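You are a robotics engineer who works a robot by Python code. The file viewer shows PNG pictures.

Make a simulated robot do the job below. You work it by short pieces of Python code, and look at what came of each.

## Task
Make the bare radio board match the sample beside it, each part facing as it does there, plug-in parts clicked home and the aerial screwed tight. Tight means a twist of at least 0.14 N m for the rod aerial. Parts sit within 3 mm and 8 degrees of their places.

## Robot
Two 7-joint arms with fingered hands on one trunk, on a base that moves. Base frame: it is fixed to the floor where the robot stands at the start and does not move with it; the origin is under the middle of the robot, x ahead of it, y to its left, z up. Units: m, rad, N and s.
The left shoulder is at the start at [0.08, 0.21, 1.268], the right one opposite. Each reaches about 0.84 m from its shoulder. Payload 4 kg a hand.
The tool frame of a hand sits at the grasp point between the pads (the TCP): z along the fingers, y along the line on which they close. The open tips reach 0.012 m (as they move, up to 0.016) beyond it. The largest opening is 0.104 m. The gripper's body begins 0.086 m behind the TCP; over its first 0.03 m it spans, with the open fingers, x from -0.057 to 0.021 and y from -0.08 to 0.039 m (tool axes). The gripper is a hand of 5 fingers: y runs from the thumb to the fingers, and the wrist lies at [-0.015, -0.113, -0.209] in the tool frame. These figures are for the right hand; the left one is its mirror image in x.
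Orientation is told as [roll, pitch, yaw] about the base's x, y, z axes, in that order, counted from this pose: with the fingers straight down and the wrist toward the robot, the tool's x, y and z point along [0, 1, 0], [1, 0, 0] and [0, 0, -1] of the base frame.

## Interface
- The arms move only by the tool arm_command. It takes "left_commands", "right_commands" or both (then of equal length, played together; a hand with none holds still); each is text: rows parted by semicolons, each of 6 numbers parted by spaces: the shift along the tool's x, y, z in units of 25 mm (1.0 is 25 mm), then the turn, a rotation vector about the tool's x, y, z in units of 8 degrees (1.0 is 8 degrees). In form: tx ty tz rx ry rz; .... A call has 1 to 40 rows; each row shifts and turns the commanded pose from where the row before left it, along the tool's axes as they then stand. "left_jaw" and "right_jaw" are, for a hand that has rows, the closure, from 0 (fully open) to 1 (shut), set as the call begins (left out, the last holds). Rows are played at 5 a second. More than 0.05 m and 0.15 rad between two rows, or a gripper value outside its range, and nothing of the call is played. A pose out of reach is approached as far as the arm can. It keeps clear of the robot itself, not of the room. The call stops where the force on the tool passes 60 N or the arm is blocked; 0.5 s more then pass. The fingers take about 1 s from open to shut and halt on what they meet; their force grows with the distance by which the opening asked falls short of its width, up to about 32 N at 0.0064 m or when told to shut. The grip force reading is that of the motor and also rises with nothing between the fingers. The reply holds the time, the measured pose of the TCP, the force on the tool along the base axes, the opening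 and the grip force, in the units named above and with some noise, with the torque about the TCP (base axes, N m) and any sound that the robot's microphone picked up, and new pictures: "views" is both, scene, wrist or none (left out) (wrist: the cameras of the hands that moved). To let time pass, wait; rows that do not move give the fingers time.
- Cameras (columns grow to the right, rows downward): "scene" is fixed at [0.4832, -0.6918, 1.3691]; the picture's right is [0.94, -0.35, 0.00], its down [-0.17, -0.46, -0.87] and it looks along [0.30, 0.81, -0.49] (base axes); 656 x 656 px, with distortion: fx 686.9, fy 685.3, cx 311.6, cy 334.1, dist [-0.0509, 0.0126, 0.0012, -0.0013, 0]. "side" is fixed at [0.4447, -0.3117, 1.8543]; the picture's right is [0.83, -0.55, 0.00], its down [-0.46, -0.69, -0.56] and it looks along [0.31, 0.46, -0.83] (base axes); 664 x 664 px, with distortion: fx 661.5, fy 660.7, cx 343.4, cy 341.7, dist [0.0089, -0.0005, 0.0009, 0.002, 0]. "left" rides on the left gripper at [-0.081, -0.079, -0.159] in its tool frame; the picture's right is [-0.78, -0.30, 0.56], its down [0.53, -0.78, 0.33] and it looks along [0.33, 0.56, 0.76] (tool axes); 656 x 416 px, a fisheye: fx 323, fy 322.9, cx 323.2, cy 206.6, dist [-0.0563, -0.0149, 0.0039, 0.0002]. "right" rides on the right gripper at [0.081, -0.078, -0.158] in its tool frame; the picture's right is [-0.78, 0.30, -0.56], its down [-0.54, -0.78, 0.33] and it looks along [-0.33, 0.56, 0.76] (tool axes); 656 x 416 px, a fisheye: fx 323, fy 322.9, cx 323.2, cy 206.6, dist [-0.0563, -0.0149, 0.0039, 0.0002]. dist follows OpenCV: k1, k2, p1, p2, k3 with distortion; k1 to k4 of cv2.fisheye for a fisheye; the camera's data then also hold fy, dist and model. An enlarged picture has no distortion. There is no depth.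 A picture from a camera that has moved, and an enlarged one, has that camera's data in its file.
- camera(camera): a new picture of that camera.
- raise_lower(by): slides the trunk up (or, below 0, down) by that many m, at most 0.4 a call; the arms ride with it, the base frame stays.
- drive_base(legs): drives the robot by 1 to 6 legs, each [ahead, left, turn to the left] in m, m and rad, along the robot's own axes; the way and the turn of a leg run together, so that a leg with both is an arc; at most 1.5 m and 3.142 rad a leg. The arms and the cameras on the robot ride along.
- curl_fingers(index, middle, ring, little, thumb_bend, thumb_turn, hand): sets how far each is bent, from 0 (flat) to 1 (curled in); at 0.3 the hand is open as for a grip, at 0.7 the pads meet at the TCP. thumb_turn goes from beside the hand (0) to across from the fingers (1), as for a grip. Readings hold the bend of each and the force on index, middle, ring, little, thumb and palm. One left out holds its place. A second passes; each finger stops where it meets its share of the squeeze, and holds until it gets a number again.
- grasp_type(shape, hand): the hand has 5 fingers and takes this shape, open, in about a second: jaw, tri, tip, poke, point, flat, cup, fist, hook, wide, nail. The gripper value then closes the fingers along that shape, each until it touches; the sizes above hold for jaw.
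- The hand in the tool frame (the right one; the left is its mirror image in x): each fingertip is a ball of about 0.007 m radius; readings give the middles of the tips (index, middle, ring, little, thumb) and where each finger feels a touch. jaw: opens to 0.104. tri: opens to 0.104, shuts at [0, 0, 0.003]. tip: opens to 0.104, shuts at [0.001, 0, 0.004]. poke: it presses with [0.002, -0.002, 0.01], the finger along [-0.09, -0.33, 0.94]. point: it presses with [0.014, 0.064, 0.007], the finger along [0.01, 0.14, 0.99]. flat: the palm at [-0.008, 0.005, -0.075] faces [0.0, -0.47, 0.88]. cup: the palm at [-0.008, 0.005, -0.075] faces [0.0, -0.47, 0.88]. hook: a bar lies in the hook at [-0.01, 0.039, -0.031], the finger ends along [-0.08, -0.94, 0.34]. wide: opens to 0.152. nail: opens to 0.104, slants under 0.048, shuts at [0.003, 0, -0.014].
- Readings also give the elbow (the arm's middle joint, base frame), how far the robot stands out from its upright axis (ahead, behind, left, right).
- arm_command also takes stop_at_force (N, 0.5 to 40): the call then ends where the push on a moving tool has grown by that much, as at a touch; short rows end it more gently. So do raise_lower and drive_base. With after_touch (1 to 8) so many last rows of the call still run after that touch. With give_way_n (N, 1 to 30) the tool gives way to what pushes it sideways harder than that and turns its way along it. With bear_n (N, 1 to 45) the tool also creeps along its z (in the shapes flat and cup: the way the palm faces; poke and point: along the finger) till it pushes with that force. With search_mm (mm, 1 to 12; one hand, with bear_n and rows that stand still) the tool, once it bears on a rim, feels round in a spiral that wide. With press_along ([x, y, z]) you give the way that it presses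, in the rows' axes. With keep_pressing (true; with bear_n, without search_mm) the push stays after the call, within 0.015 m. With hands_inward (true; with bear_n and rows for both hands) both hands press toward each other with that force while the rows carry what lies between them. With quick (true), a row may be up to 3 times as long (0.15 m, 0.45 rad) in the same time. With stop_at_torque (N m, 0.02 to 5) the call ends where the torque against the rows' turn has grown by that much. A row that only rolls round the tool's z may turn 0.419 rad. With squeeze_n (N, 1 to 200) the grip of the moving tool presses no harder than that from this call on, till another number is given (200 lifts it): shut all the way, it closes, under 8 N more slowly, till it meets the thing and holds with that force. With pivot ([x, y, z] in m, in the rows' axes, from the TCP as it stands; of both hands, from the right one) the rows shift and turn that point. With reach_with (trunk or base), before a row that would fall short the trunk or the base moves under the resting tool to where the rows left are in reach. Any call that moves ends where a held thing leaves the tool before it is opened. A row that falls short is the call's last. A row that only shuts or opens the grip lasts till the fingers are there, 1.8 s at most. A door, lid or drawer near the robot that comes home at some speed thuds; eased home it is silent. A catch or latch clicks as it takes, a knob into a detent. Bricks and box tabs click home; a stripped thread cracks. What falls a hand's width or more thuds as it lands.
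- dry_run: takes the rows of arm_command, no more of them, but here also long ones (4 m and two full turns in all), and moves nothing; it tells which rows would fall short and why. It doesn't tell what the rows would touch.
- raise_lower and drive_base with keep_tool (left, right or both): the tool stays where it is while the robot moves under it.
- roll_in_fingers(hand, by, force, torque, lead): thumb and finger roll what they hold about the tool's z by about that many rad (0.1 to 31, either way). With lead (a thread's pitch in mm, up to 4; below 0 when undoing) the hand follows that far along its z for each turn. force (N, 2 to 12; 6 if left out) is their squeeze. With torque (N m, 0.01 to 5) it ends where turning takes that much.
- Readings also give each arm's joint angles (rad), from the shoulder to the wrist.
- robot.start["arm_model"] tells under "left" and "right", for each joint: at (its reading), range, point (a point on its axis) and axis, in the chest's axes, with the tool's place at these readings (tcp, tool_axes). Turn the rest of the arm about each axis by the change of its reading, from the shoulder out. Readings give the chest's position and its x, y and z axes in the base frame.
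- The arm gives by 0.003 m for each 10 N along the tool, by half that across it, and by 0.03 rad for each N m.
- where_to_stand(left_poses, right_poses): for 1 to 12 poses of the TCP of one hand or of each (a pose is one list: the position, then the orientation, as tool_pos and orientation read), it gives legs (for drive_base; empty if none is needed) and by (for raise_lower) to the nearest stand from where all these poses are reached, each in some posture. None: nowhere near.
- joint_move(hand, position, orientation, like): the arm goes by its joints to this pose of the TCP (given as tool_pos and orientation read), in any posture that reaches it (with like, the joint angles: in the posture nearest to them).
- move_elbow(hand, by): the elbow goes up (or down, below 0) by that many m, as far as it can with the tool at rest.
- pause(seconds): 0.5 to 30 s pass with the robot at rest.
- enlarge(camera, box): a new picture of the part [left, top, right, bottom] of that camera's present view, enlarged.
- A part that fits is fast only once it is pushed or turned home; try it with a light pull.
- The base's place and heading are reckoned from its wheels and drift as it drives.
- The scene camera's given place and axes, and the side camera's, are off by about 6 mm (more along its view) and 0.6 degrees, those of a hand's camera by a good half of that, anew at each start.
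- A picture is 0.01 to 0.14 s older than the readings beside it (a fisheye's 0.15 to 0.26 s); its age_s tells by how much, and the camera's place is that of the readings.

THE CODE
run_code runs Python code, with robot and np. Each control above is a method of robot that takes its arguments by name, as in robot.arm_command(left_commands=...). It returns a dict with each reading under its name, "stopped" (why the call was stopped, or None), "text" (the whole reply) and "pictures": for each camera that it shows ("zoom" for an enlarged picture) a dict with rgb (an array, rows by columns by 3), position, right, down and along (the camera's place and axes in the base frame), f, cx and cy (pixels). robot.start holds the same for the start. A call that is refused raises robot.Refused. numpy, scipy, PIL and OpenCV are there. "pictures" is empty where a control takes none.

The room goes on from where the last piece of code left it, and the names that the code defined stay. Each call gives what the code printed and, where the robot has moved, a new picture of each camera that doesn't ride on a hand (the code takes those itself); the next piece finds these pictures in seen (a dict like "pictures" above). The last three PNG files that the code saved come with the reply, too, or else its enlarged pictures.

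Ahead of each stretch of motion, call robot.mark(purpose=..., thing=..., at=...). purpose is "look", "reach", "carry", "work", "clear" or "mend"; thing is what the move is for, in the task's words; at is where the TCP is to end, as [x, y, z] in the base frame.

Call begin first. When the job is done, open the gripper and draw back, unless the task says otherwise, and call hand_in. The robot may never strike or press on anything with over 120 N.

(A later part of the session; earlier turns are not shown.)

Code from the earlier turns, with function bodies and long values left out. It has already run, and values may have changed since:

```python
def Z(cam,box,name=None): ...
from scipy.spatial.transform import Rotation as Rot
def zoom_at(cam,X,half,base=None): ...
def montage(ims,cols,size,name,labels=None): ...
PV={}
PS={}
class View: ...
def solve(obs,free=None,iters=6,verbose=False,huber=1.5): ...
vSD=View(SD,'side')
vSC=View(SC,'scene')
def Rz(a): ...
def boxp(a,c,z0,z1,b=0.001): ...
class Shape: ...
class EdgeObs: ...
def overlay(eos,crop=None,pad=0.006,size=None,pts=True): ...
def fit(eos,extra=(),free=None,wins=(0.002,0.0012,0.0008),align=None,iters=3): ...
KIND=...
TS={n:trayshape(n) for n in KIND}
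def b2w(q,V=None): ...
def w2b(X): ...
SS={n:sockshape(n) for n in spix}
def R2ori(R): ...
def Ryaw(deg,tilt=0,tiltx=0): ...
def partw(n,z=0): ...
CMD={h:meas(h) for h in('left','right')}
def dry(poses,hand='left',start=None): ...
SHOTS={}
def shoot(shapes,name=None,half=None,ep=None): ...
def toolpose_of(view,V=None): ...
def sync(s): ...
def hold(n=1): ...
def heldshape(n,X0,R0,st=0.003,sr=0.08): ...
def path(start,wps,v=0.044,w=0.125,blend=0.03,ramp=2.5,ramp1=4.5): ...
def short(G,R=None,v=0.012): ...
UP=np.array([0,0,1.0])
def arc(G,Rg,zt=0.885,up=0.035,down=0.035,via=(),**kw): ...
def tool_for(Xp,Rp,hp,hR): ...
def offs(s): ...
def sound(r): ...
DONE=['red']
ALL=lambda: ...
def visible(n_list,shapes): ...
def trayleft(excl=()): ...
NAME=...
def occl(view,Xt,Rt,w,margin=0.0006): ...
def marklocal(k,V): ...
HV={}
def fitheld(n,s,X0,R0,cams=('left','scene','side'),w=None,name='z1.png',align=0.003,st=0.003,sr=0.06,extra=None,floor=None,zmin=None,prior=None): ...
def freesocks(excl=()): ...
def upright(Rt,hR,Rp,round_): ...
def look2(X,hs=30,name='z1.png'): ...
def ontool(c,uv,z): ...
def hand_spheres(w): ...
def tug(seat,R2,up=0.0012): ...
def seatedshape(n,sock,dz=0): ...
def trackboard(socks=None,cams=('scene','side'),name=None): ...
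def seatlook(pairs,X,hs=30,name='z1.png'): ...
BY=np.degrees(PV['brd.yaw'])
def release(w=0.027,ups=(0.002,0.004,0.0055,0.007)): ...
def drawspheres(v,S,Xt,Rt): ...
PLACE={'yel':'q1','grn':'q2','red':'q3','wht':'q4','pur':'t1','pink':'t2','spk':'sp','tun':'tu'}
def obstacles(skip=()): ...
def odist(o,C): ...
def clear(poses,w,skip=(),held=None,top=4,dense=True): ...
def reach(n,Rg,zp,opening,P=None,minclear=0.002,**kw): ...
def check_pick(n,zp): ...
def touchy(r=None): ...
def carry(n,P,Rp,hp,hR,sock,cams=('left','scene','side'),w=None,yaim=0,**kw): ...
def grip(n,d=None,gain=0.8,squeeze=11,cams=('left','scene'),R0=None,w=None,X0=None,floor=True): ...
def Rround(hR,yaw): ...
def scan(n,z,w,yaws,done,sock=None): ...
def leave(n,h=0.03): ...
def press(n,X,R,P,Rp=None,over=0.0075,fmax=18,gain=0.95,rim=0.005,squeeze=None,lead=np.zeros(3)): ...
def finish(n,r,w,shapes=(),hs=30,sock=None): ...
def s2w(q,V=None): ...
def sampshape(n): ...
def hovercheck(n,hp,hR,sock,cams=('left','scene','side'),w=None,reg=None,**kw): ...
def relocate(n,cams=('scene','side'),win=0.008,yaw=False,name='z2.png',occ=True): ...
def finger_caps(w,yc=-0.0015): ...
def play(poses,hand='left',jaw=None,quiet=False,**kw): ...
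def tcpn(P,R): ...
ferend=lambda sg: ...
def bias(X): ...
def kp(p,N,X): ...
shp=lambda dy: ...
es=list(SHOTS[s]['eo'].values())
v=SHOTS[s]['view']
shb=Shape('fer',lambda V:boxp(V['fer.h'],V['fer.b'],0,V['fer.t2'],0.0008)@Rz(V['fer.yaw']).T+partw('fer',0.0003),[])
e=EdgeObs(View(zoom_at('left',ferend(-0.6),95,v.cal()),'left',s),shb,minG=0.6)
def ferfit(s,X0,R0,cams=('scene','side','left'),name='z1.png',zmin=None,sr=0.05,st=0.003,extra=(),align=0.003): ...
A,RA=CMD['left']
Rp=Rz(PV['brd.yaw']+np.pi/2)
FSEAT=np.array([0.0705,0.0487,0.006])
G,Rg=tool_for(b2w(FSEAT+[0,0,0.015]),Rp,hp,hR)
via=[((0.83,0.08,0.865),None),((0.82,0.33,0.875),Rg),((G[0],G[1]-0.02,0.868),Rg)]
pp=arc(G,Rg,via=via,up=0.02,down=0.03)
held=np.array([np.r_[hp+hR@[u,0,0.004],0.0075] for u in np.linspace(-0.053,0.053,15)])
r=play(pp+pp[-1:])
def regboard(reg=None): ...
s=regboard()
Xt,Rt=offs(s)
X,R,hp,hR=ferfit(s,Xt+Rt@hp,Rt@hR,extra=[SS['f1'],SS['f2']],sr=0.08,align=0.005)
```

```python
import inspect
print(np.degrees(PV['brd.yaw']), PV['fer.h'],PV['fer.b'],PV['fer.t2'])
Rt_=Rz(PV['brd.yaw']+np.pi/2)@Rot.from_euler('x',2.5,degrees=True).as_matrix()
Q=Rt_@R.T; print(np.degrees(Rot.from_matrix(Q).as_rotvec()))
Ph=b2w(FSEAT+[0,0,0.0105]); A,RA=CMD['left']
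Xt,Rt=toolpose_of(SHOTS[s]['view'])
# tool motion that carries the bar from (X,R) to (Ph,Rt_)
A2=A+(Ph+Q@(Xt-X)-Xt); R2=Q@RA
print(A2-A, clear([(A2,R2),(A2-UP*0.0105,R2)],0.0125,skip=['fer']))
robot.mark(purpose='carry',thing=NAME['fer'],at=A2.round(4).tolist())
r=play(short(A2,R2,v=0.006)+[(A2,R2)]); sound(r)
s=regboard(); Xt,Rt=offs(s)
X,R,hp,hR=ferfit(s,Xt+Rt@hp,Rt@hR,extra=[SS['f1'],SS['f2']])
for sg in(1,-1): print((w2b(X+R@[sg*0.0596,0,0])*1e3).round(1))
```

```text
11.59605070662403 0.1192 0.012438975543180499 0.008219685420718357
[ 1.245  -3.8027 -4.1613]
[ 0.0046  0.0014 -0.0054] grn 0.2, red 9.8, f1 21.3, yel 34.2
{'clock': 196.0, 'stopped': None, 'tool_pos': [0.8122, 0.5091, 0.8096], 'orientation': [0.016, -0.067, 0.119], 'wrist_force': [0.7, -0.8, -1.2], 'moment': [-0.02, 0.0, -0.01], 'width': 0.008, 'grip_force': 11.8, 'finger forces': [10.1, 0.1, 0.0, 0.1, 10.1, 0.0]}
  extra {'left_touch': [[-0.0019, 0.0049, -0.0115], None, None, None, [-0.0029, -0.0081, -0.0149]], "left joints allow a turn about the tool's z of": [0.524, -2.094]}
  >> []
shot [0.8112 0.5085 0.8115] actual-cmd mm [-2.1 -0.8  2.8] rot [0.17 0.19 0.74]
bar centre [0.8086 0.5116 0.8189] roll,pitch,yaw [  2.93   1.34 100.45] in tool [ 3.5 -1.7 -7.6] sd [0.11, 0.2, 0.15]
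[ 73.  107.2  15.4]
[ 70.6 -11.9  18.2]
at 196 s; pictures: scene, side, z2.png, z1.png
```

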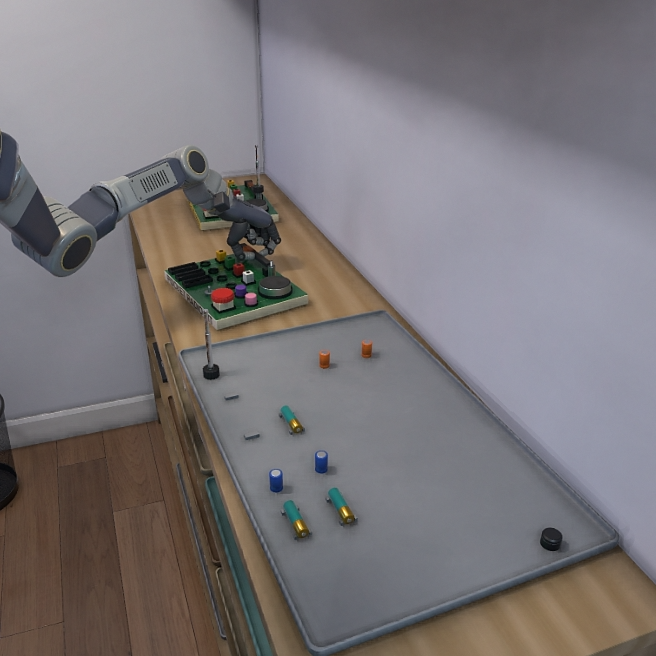

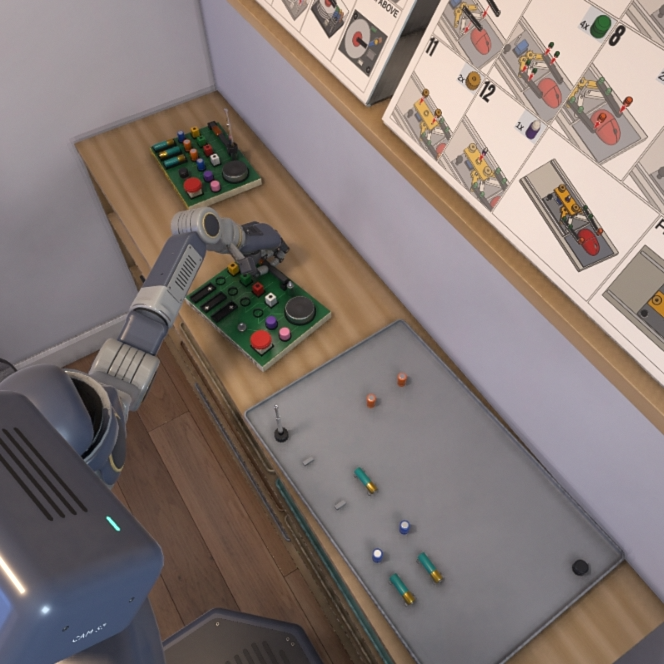

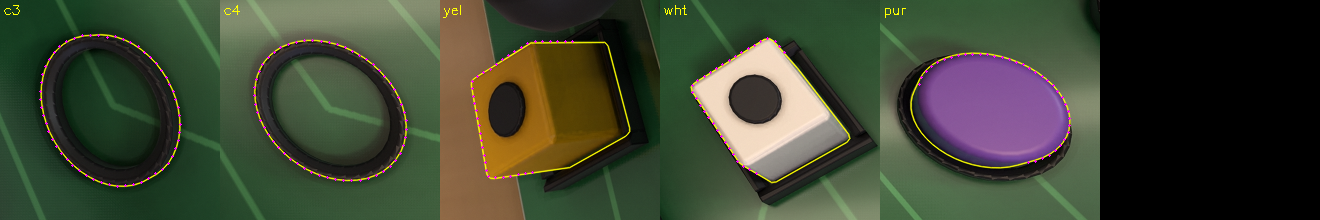

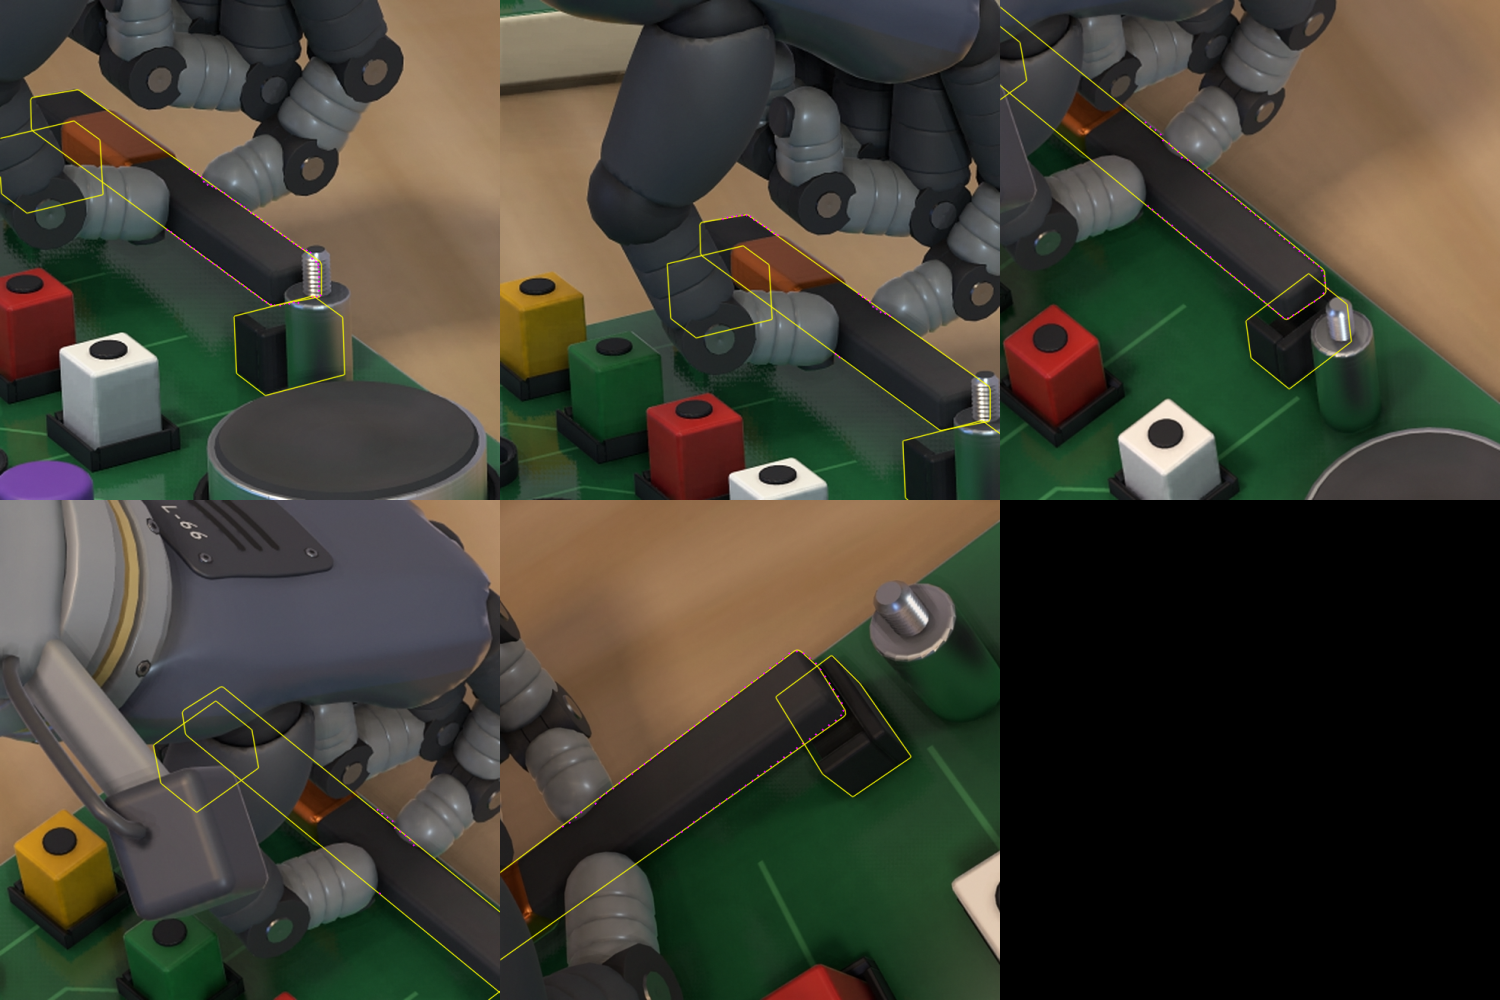

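```python
Rt_=Rz(PV['brd.yaw']+np.pi/2)@Rot.from_euler('x',2.93,degrees=True).as_matrix()
rv=Rot.from_matrix(Rt_@R.T).as_rotvec()*0.8; Q=Rot.from_rotvec(rv).as_matrix(); print(np.degrees(rv))
Ph=b2w(FSEAT+[0,0,0.0102]); A,RA=CMD['left']; Xt,Rt=toolpose_of(SHOTS[s]['view'])
A2=A+0.8*(Ph-X)+(Q-np.eye(3))@(Xt-X); R2=Q@RA; print(A2-A)
robot.mark(purpose='carry',thing=NAME['fer'],at=A2.round(4).tolist())
r=play([(A2,R2)]*2); sound(r)
s=regboard(); Xt,Rt=offs(s)
X,R,hp,hR=ferfit(s,X+0.8*(Ph-X),Q@R,extra=[SS['f1'],SS['f2']])
for sg in(1,-1): print((w2b(X+R@[sg*0.0596,0,0])*1e3).round(1))
```

```text
[1.0551 0.202  0.9177]
[-0.0012  0.0008 -0.0005]
{'clock': 196.7, 'stopped': None, 'tool_pos': [0.811, 0.5103, 0.8108], 'orientation': [0.031, -0.074, 0.128], 'wrist_force': [0.1, -0.6, -0.8], 'moment': [0.01, 0.05, 0.0], 'width': 0.008, 'grip_force': 11.4, 'finger forces': [10.1, 0.0, 0.0, 0.1, 10.1, 0.1]}
  extra {'left_touch': [[-0.0019, 0.005, -0.0127], None, None, None, [-0.0035, -0.0076, -0.0146]], "left joints allow a turn about the tool's z of": [0.524, -2.094]}
  >> []
shot [0.8114 0.509  0.8103] actual-cmd mm [-0.7 -1.1  2.1] rot [ 0.11 -0.34 -0.13]
bar centre [0.8081 0.5118 0.8185] roll,pitch,yaw [  3.75   0.33 101.  ] in tool [ 3.5 -2.3 -8.2] sd [0.11, 0.21, 0.16]
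[ 72.  107.5  16. ]
[ 70.8 -11.7  16.7]
at 197 s; pictures: scene, side, z2.png, z1.png
```

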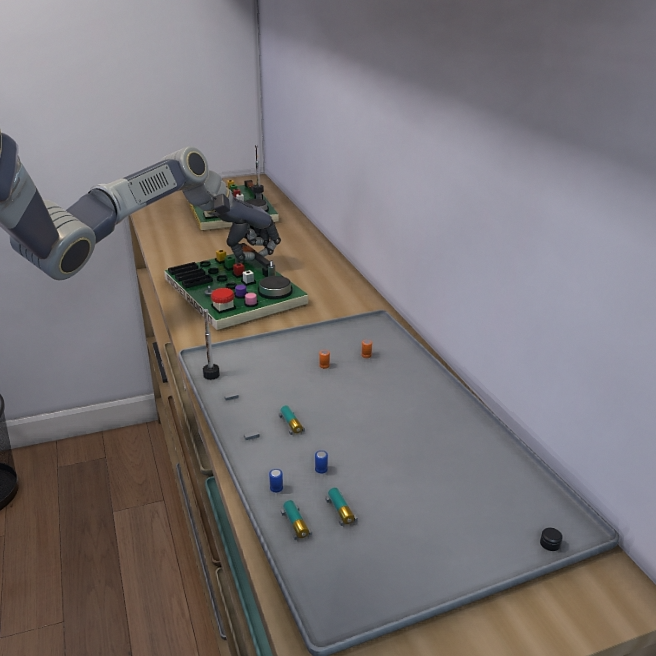

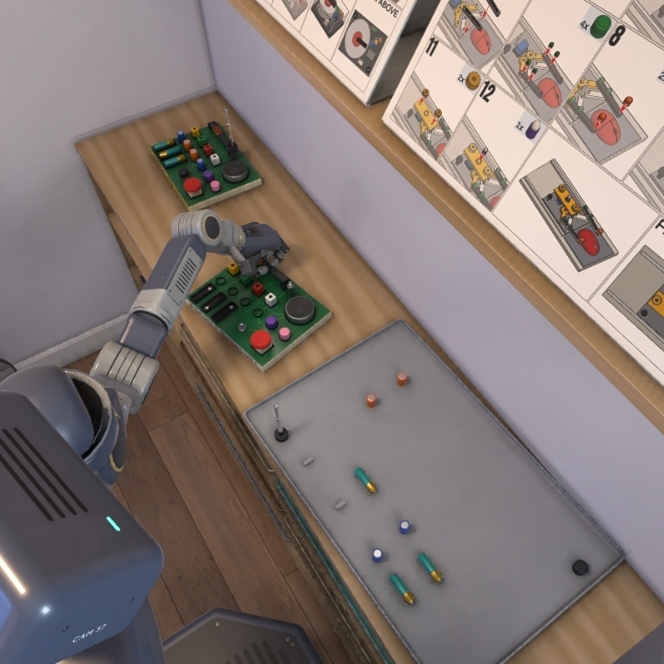

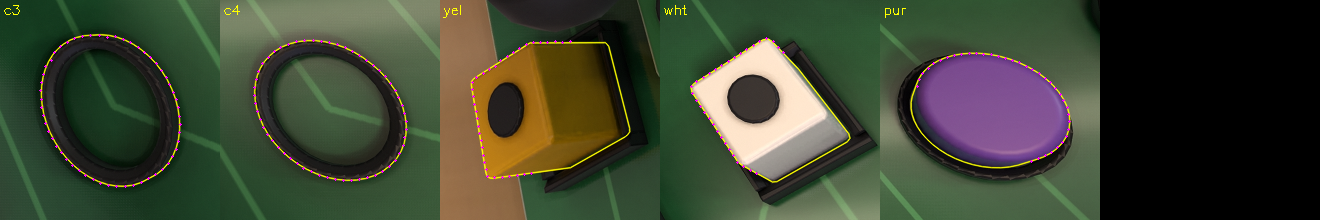

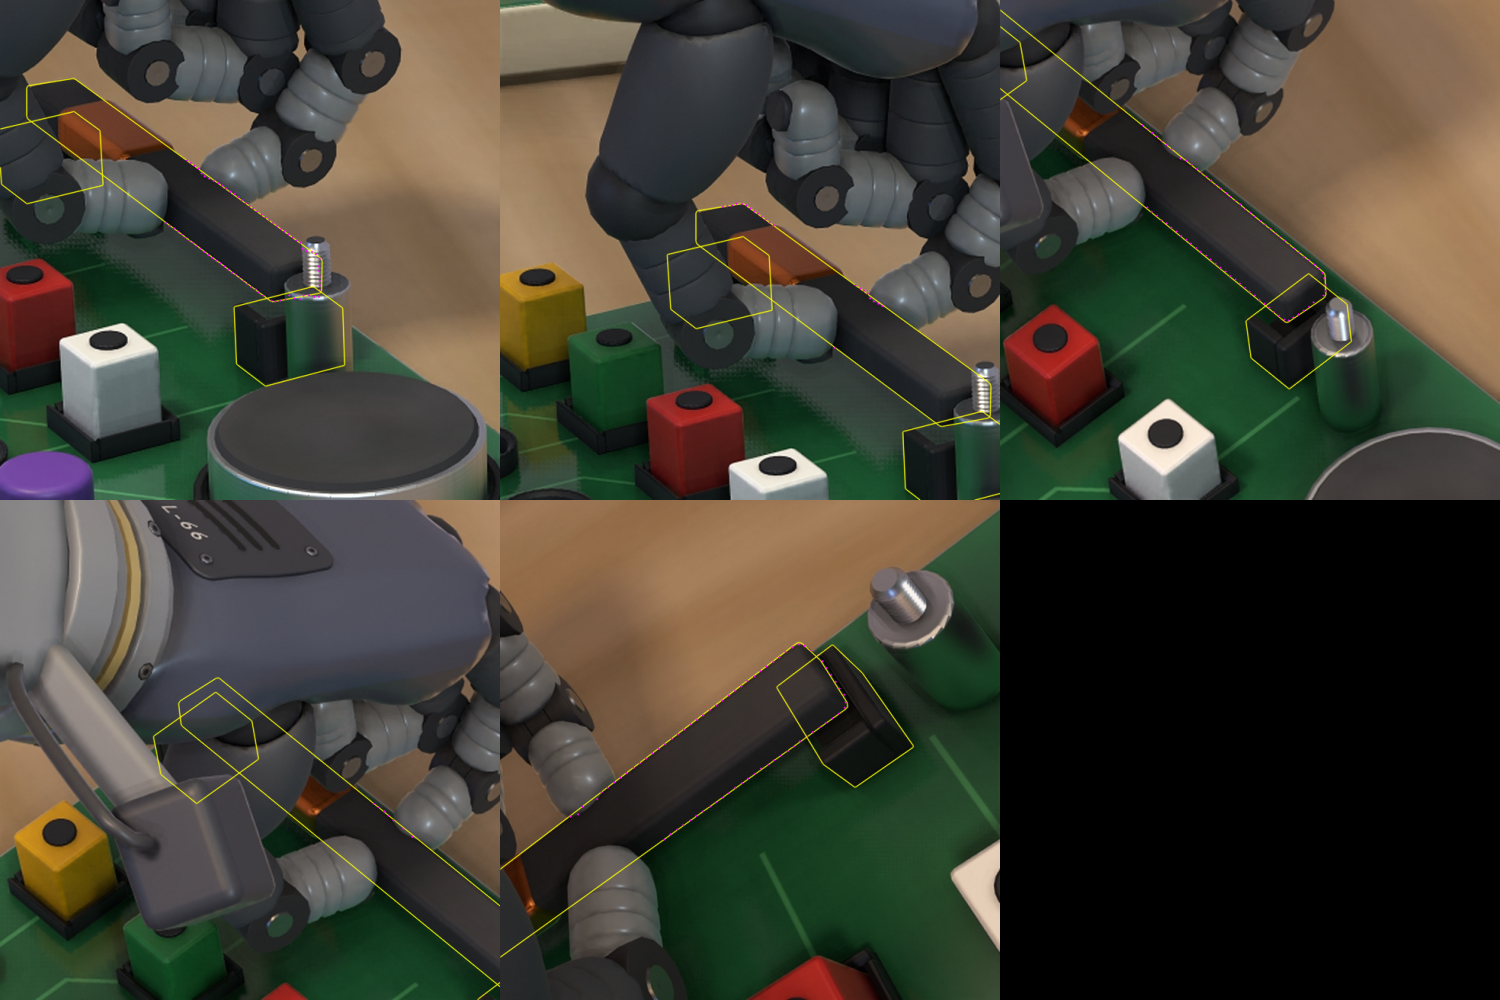

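```python
Rp=Rz(PV['brd.yaw']+np.pi/2)@Rot.from_euler('x',3.2,degrees=True).as_matrix()
r=press('fer',X,R,b2w(FSEAT),Rp=Rp,rim=0.008,gain=0.9,over=0.0065,fmax=16)
print(r['left_touch'] if 'left_touch' in r else None)
s=regboard(); Xt,Rt=offs(s)
X,R,hp,hR=ferfit(s,b2w(FSEAT+[0,0,0.001]),Rp,extra=[SS['f1'],SS['f2']],zmin=PV['brd.z']+0.005)
for sg in(1,-1): print((w2b(X+R@[sg*0.0596,0,0])*1e3).round(1))
```

```text
{'clock': 199.3, 'stopped': None, 'tool_pos': [0.8106, 0.5098, 0.7995], 'orientation': [0.038, -0.084, 0.139], 'wrist_force': [-1.0, -1.4, 9.1], 'moment': [-0.03, 0.0, 0.05], 'width': 0.0086, 'grip_force': 12.4, 'finger forces': [12.8, 0.0, 0.0, 0.0, 14.6, 0.1]}
  extra {'left_touch': [[-0.001, 0.0035, -0.0106], None, None, None, [-0.0016, -0.0082, -0.0152]], "left joints allow a turn about the tool's z of": [0.524, -2.094]}
  >> []
seat z expected 0.8 now 0.7995
[[-0.001, 0.0035, -0.0106], None, None, None, [-0.0016, -0.0082, -0.0152]]
shot [0.8108 0.509  0.7997] actual-cmd mm [-0.4 -1.7  8.3] rot [ 0.4  -0.42 -0.  ]
bar centre [0.8066 0.5119 0.8092] roll,pitch,yaw [  2.92  -0.84 102.21] in tool [ 3.8 -3.  -9.6] sd [0.13, 0.2, 0.19]
[ 69.3 107.9   7.9]
[ 70.6 -11.3   6.2]
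at 199 s; pictures: scene, side, z2.png, z1.png
```

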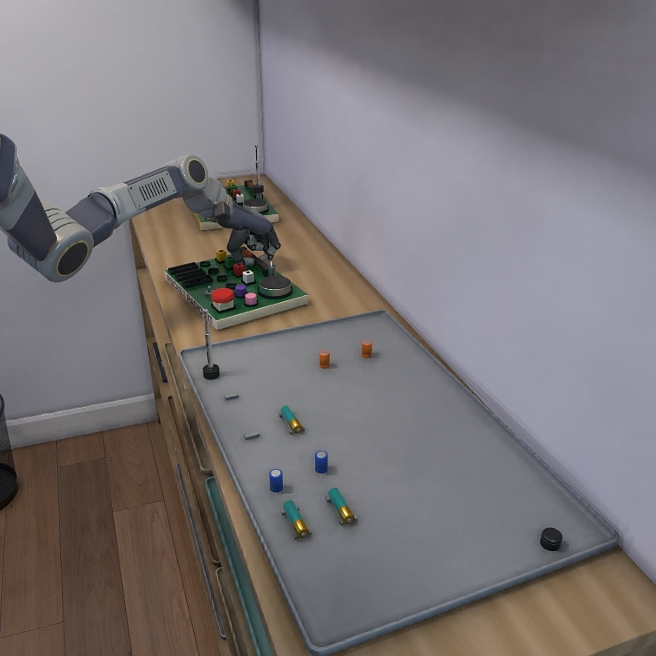

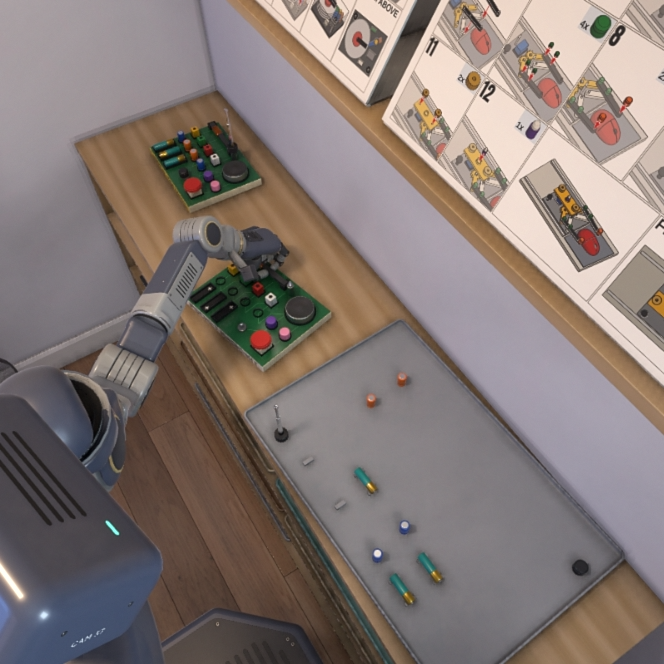

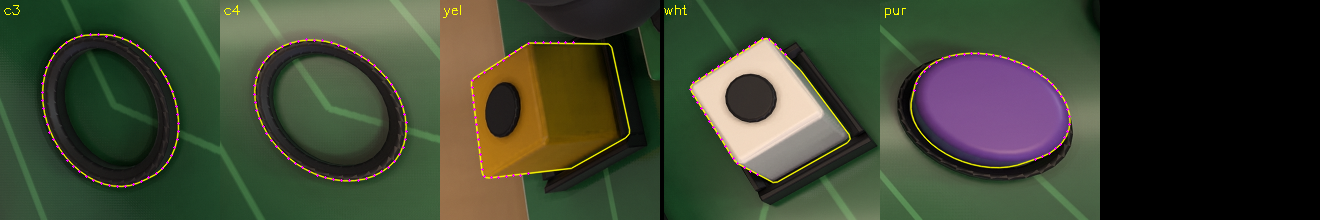

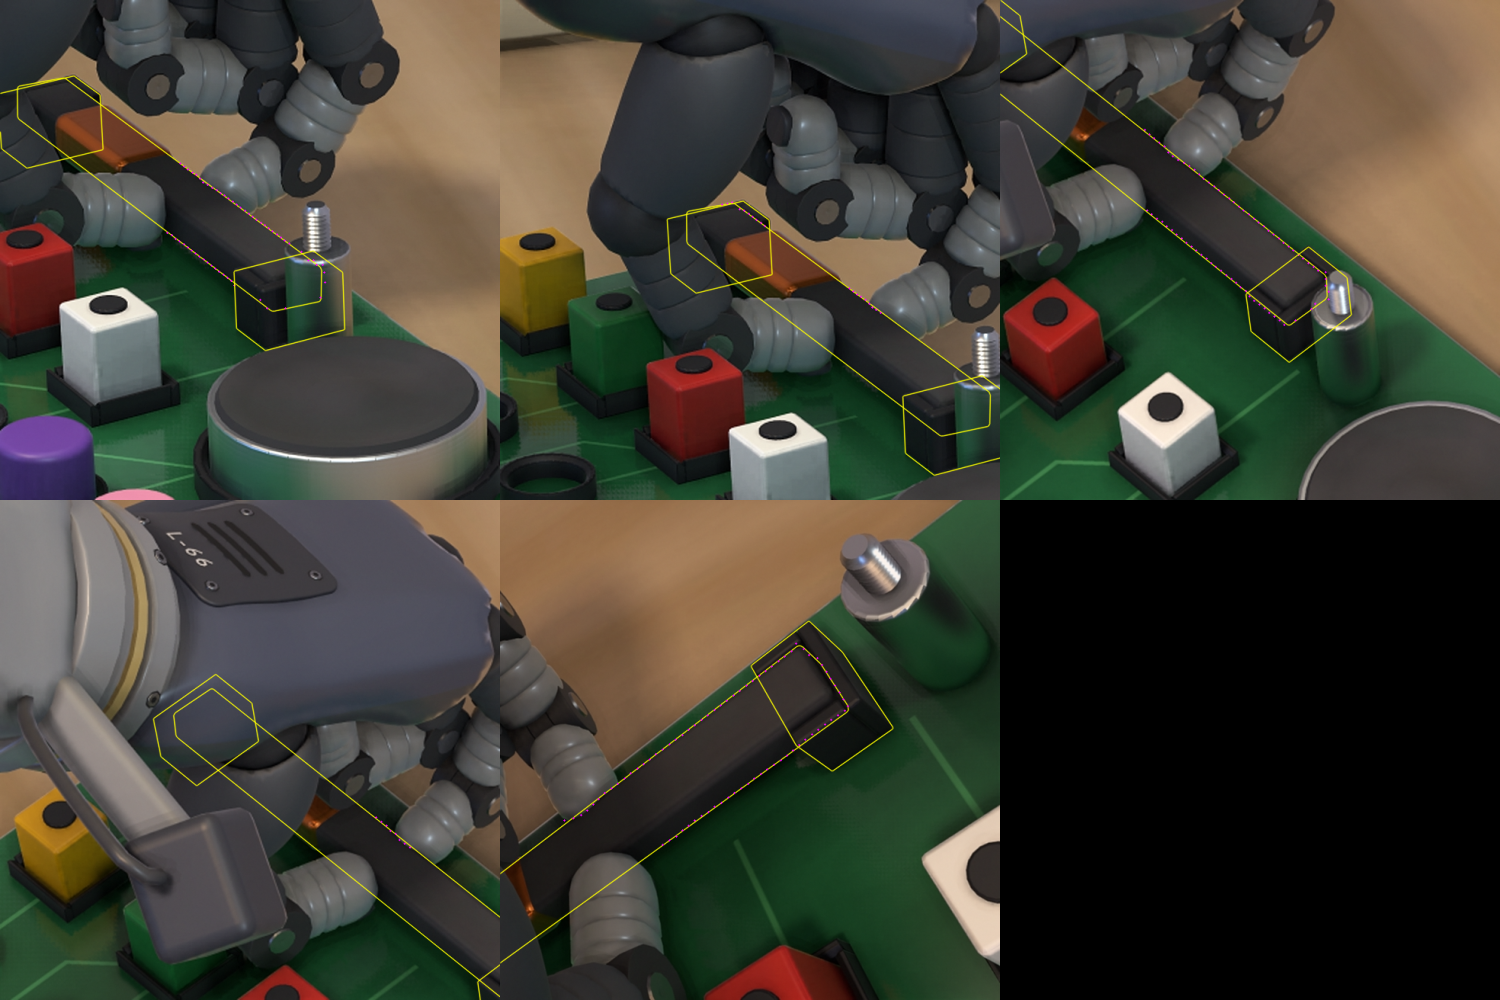

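```python
v=SHOTS[s]['view']
a=zoom_at('left',b2w([0.035,0.041,0.012]),70,v.cal()); b=zoom_at('left',b2w([0.0705,-0.008,0.012]),45,v.cal())
c=zoom_at('scene',b2w([0.0705,0.100,0.012]),20,vSC.cal()); d=zoom_at('scene',b2w([0.035,0.041,0.012]),22,vSC.cal())
e=zoom_at('scene',s2w([0.0705,0.100,0.012]),16,vSC.cal()); f=zoom_at('side',s2w([0.0705,0.048,0.012]),36,vSD.cal())
g=lambda p:np.clip(255*(p['rgb']/255.)**0.6,0,255).astype(np.uint8)
montage([g(x) for x in(a,b,c,d,e,f)],3,520,'z1.png')
```

```text
at 199 s; pictures: z1.png
```

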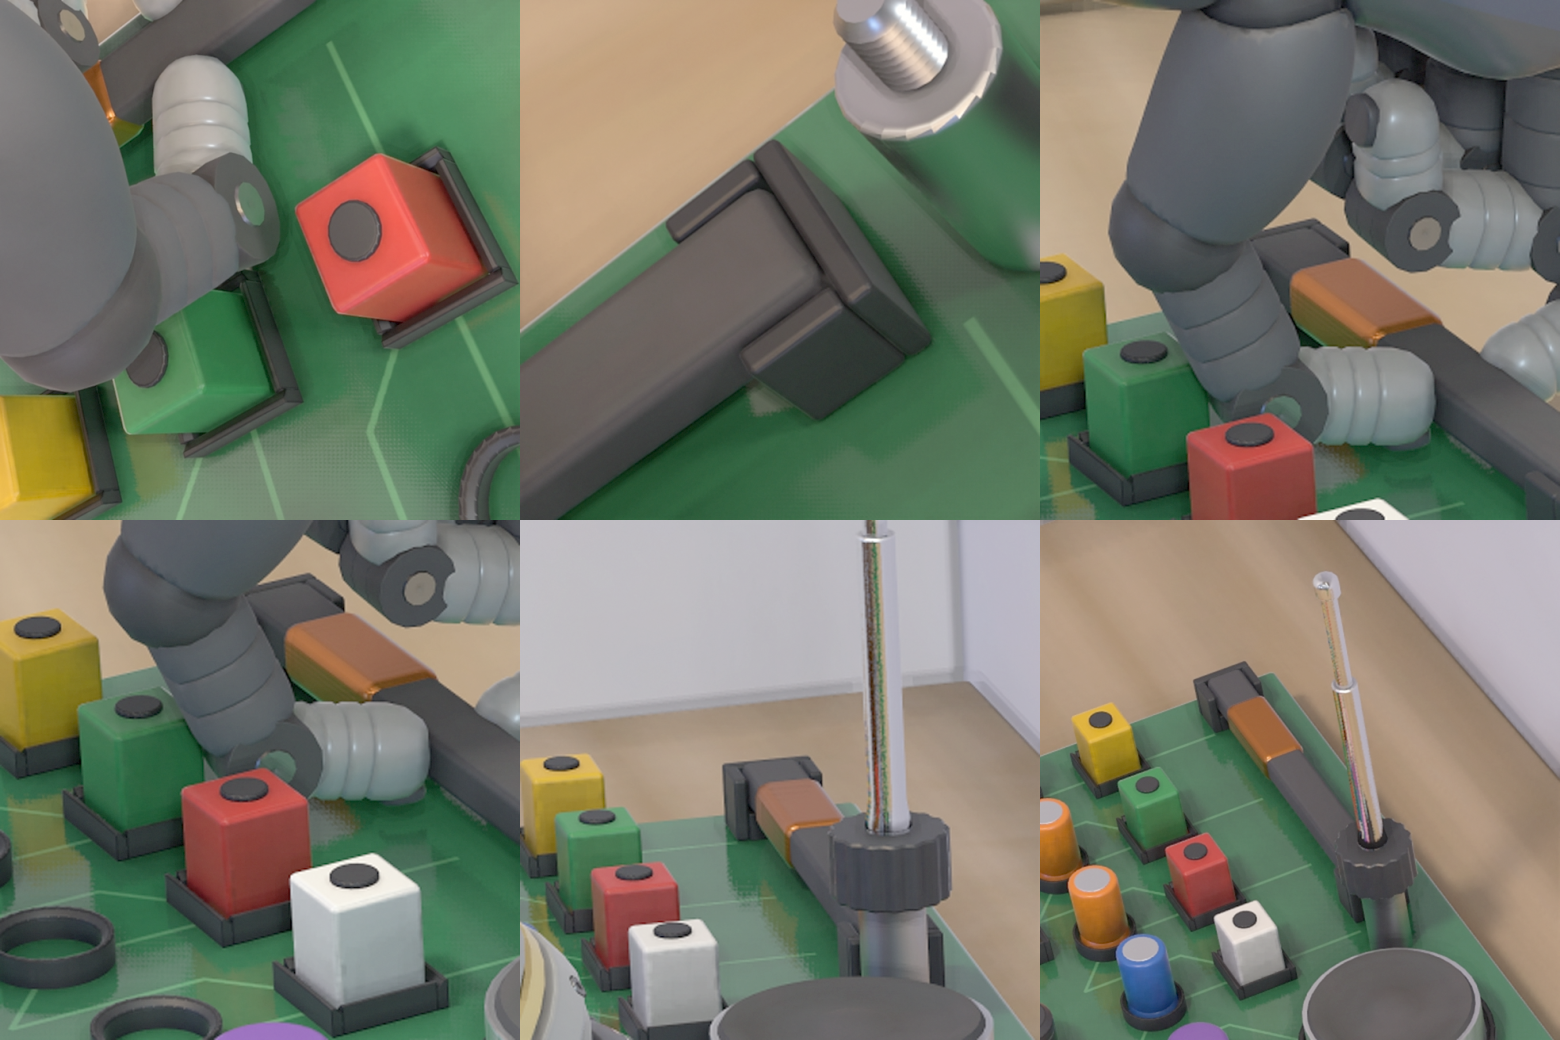

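```python
A,RA=CMD['left']; robot.mark(purpose='work',thing=NAME['fer'],at=(A-UP*0.001).round(4).tolist())
r=play([(A-UP*x,RA) for x in(0.0015,0.003,0.0045,0.0055)],stop_at_force=9,squeeze_n=15); sound(r)
s=regboard(); Xt,Rt=offs(s)
X,R,hp,hR=ferfit(s,b2w(FSEAT+[0,0,0.0005]),Rp,extra=[SS['f1'],SS['f2']],zmin=PV['brd.z']+0.005)
for sg in(1,-1): print((w2b(X+R@[sg*0.0596,0,0])*1e3).round(1))
```

```text
{'clock': 200.4, 'stopped': None, 'tool_pos': [0.8113, 0.5095, 0.7973], 'orientation': [0.038, -0.085, 0.14], 'wrist_force': [-1.6, -1.6, 11.1], 'moment': [0.01, 0.1, 0.1], 'width': 0.0099, 'grip_force': 15.6, 'finger forces': [15.2, 0.1, 0.1, 0.1, 19.2, 0.1]}
  extra {'left_touch': [[-0.0038, 0.0052, -0.0161], None, None, None, [-0.0017, -0.0081, -0.0149]], "left joints allow a turn about the tool's z of": [0.524, -1.92]}
  >> []
shot [0.8109 0.5093 0.7965] actual-cmd mm [-0.3 -1.5 10.7] rot [ 0.43 -0.46  0.08]
bar centre [0.8069 0.5119 0.8091] roll,pitch,yaw [  2.78  -1.05 102.59] in tool [  3.7  -2.5 -12.6] sd [0.14, 0.2, 0.2]
[ 69.3 107.9   8. ]
[ 71.3 -11.3   5.8]
at 200 s; pictures: scene, side, z2.png, z1.png
```

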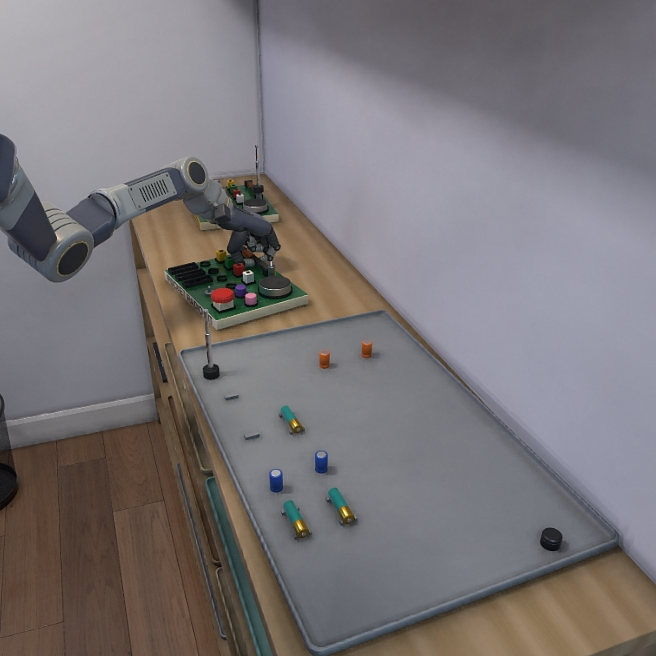

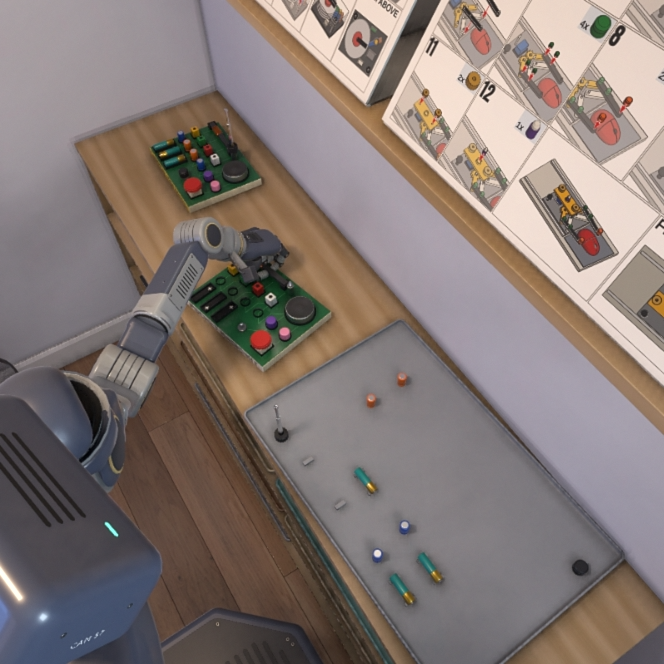

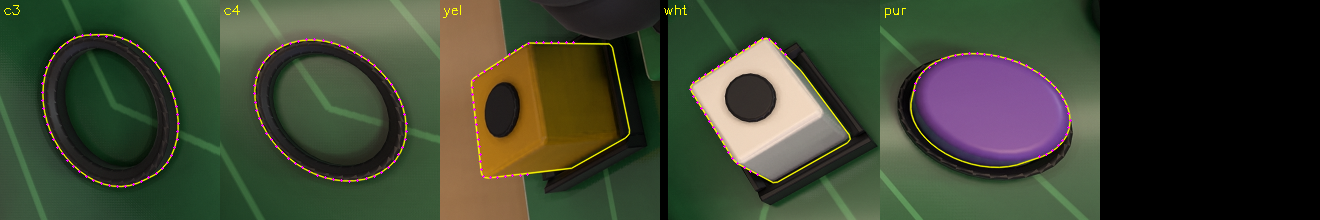

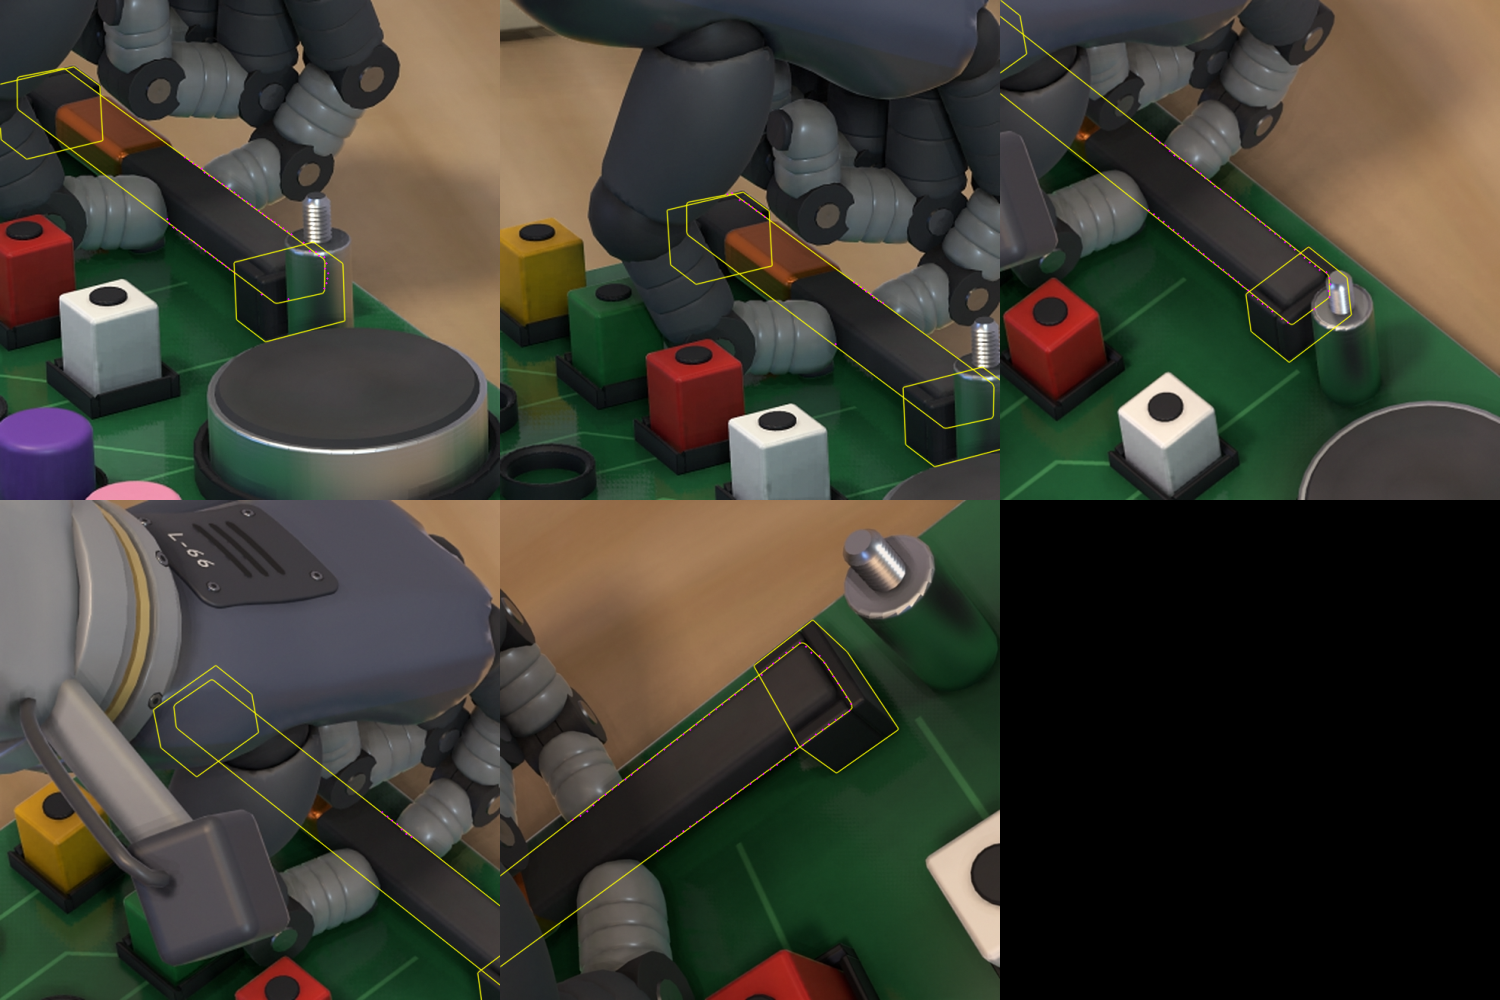

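```python
A,RA=CMD['left']; robot.mark(purpose='clear',thing=NAME['fer'],at=(A+UP*0.05).round(4).tolist())
r=release(0.021,ups=(0.004,0.007,0.009,0.0105))
print(r['left_fingertips'])
a=zoom_at('scene',b2w([0.0705,0.048,0.012]),36,vSC.cal()); b=zoom_at('side',b2w([0.0705,0.02,0.012]),36,vSD.cal()); c=Z('left',[260,130,460,330])
montage([g(x) for x in(a,b,c)],3,520,'z1.png')
```

```text
released 0.0215 [0.0, 0.0, 0.1, 0.0, 0.9, 0.0] [0.9, -1.4, 0.7] [0.8102, 0.5096, 0.7986] HEARD pop 201.6
[[-0.004, 0.0145, -0.0156], [0.008, -0.0024, -0.0576], [0.0244, -0.0055, -0.0656], [0.0363, -0.0058, -0.07], [-0.0035, -0.0198, -0.0161]]
at 202 s; pictures: scene, side, z1.png
```

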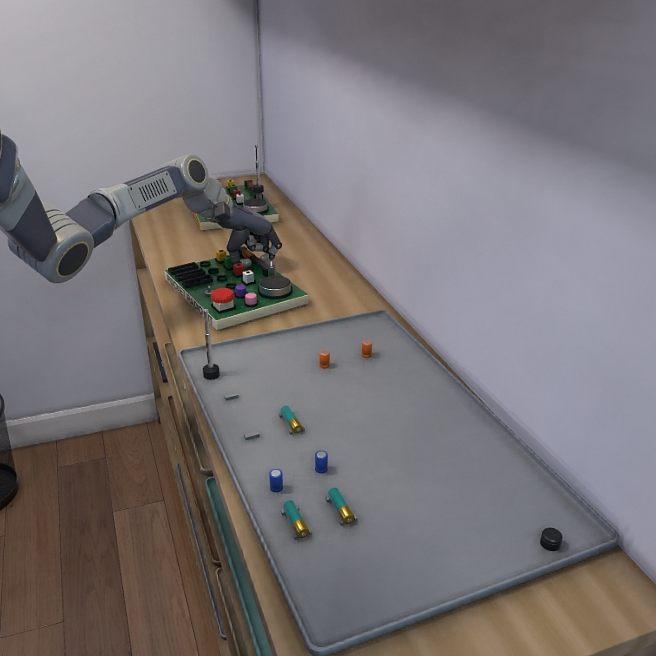

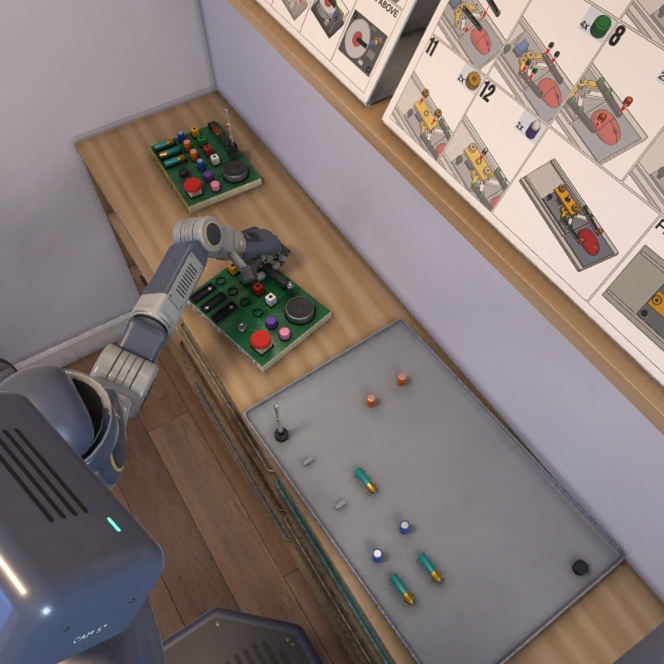

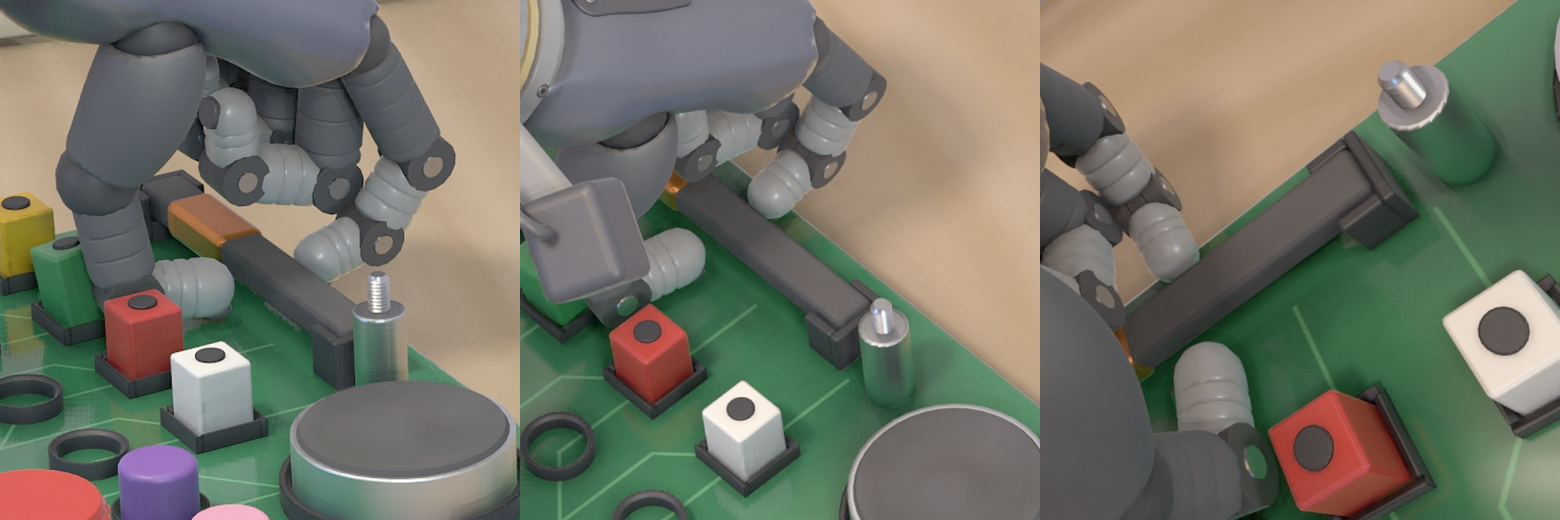

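```python
A,RA=CMD['left']; R2=Ryaw(BY-3,0,0)
G=A+UP*0.062+Rz(PV['brd.yaw'])@[0.0,0.004,0]
robot.mark(purpose='clear',thing=NAME['fer'],at=G.round(4).tolist())
pp=path(CMD['left'],[(A+UP*0.018+Rz(PV['brd.yaw'])@[0.001,-0.0007,0],RA),(G,R2)],v=0.016,ramp=3,ramp1=1.5,blend=0.008)
r=play(pp); sound(r)
trackboard()
shs=[seatedshape(k,PLACE[k]) for k in('yel','grn','red','wht')]
seatlook(shs,b2w([0.0225,0.045,0.012]),hs=26)
```

```text
{'clock': 203.6, 'stopped': None, 'tool_pos': [0.8106, 0.5145, 0.8602], 'orientation': [0.0, -0.002, 0.148], 'wrist_force': [0.7, -0.7, -0.6], 'moment': [0.01, 0.01, 0.0], 'width': 0.0213, 'grip_force': 0.1, 'finger forces': [0.1, 0.1, 0.0, 0.0, 0.0, 0.0]}
  extra {"left joints allow a turn about the tool's z of": [0.524, -1.92]}
  >> []
board moved mm/deg [0.16 0.47] -0.06
at 204 s; pictures: scene, side, z1.png
```

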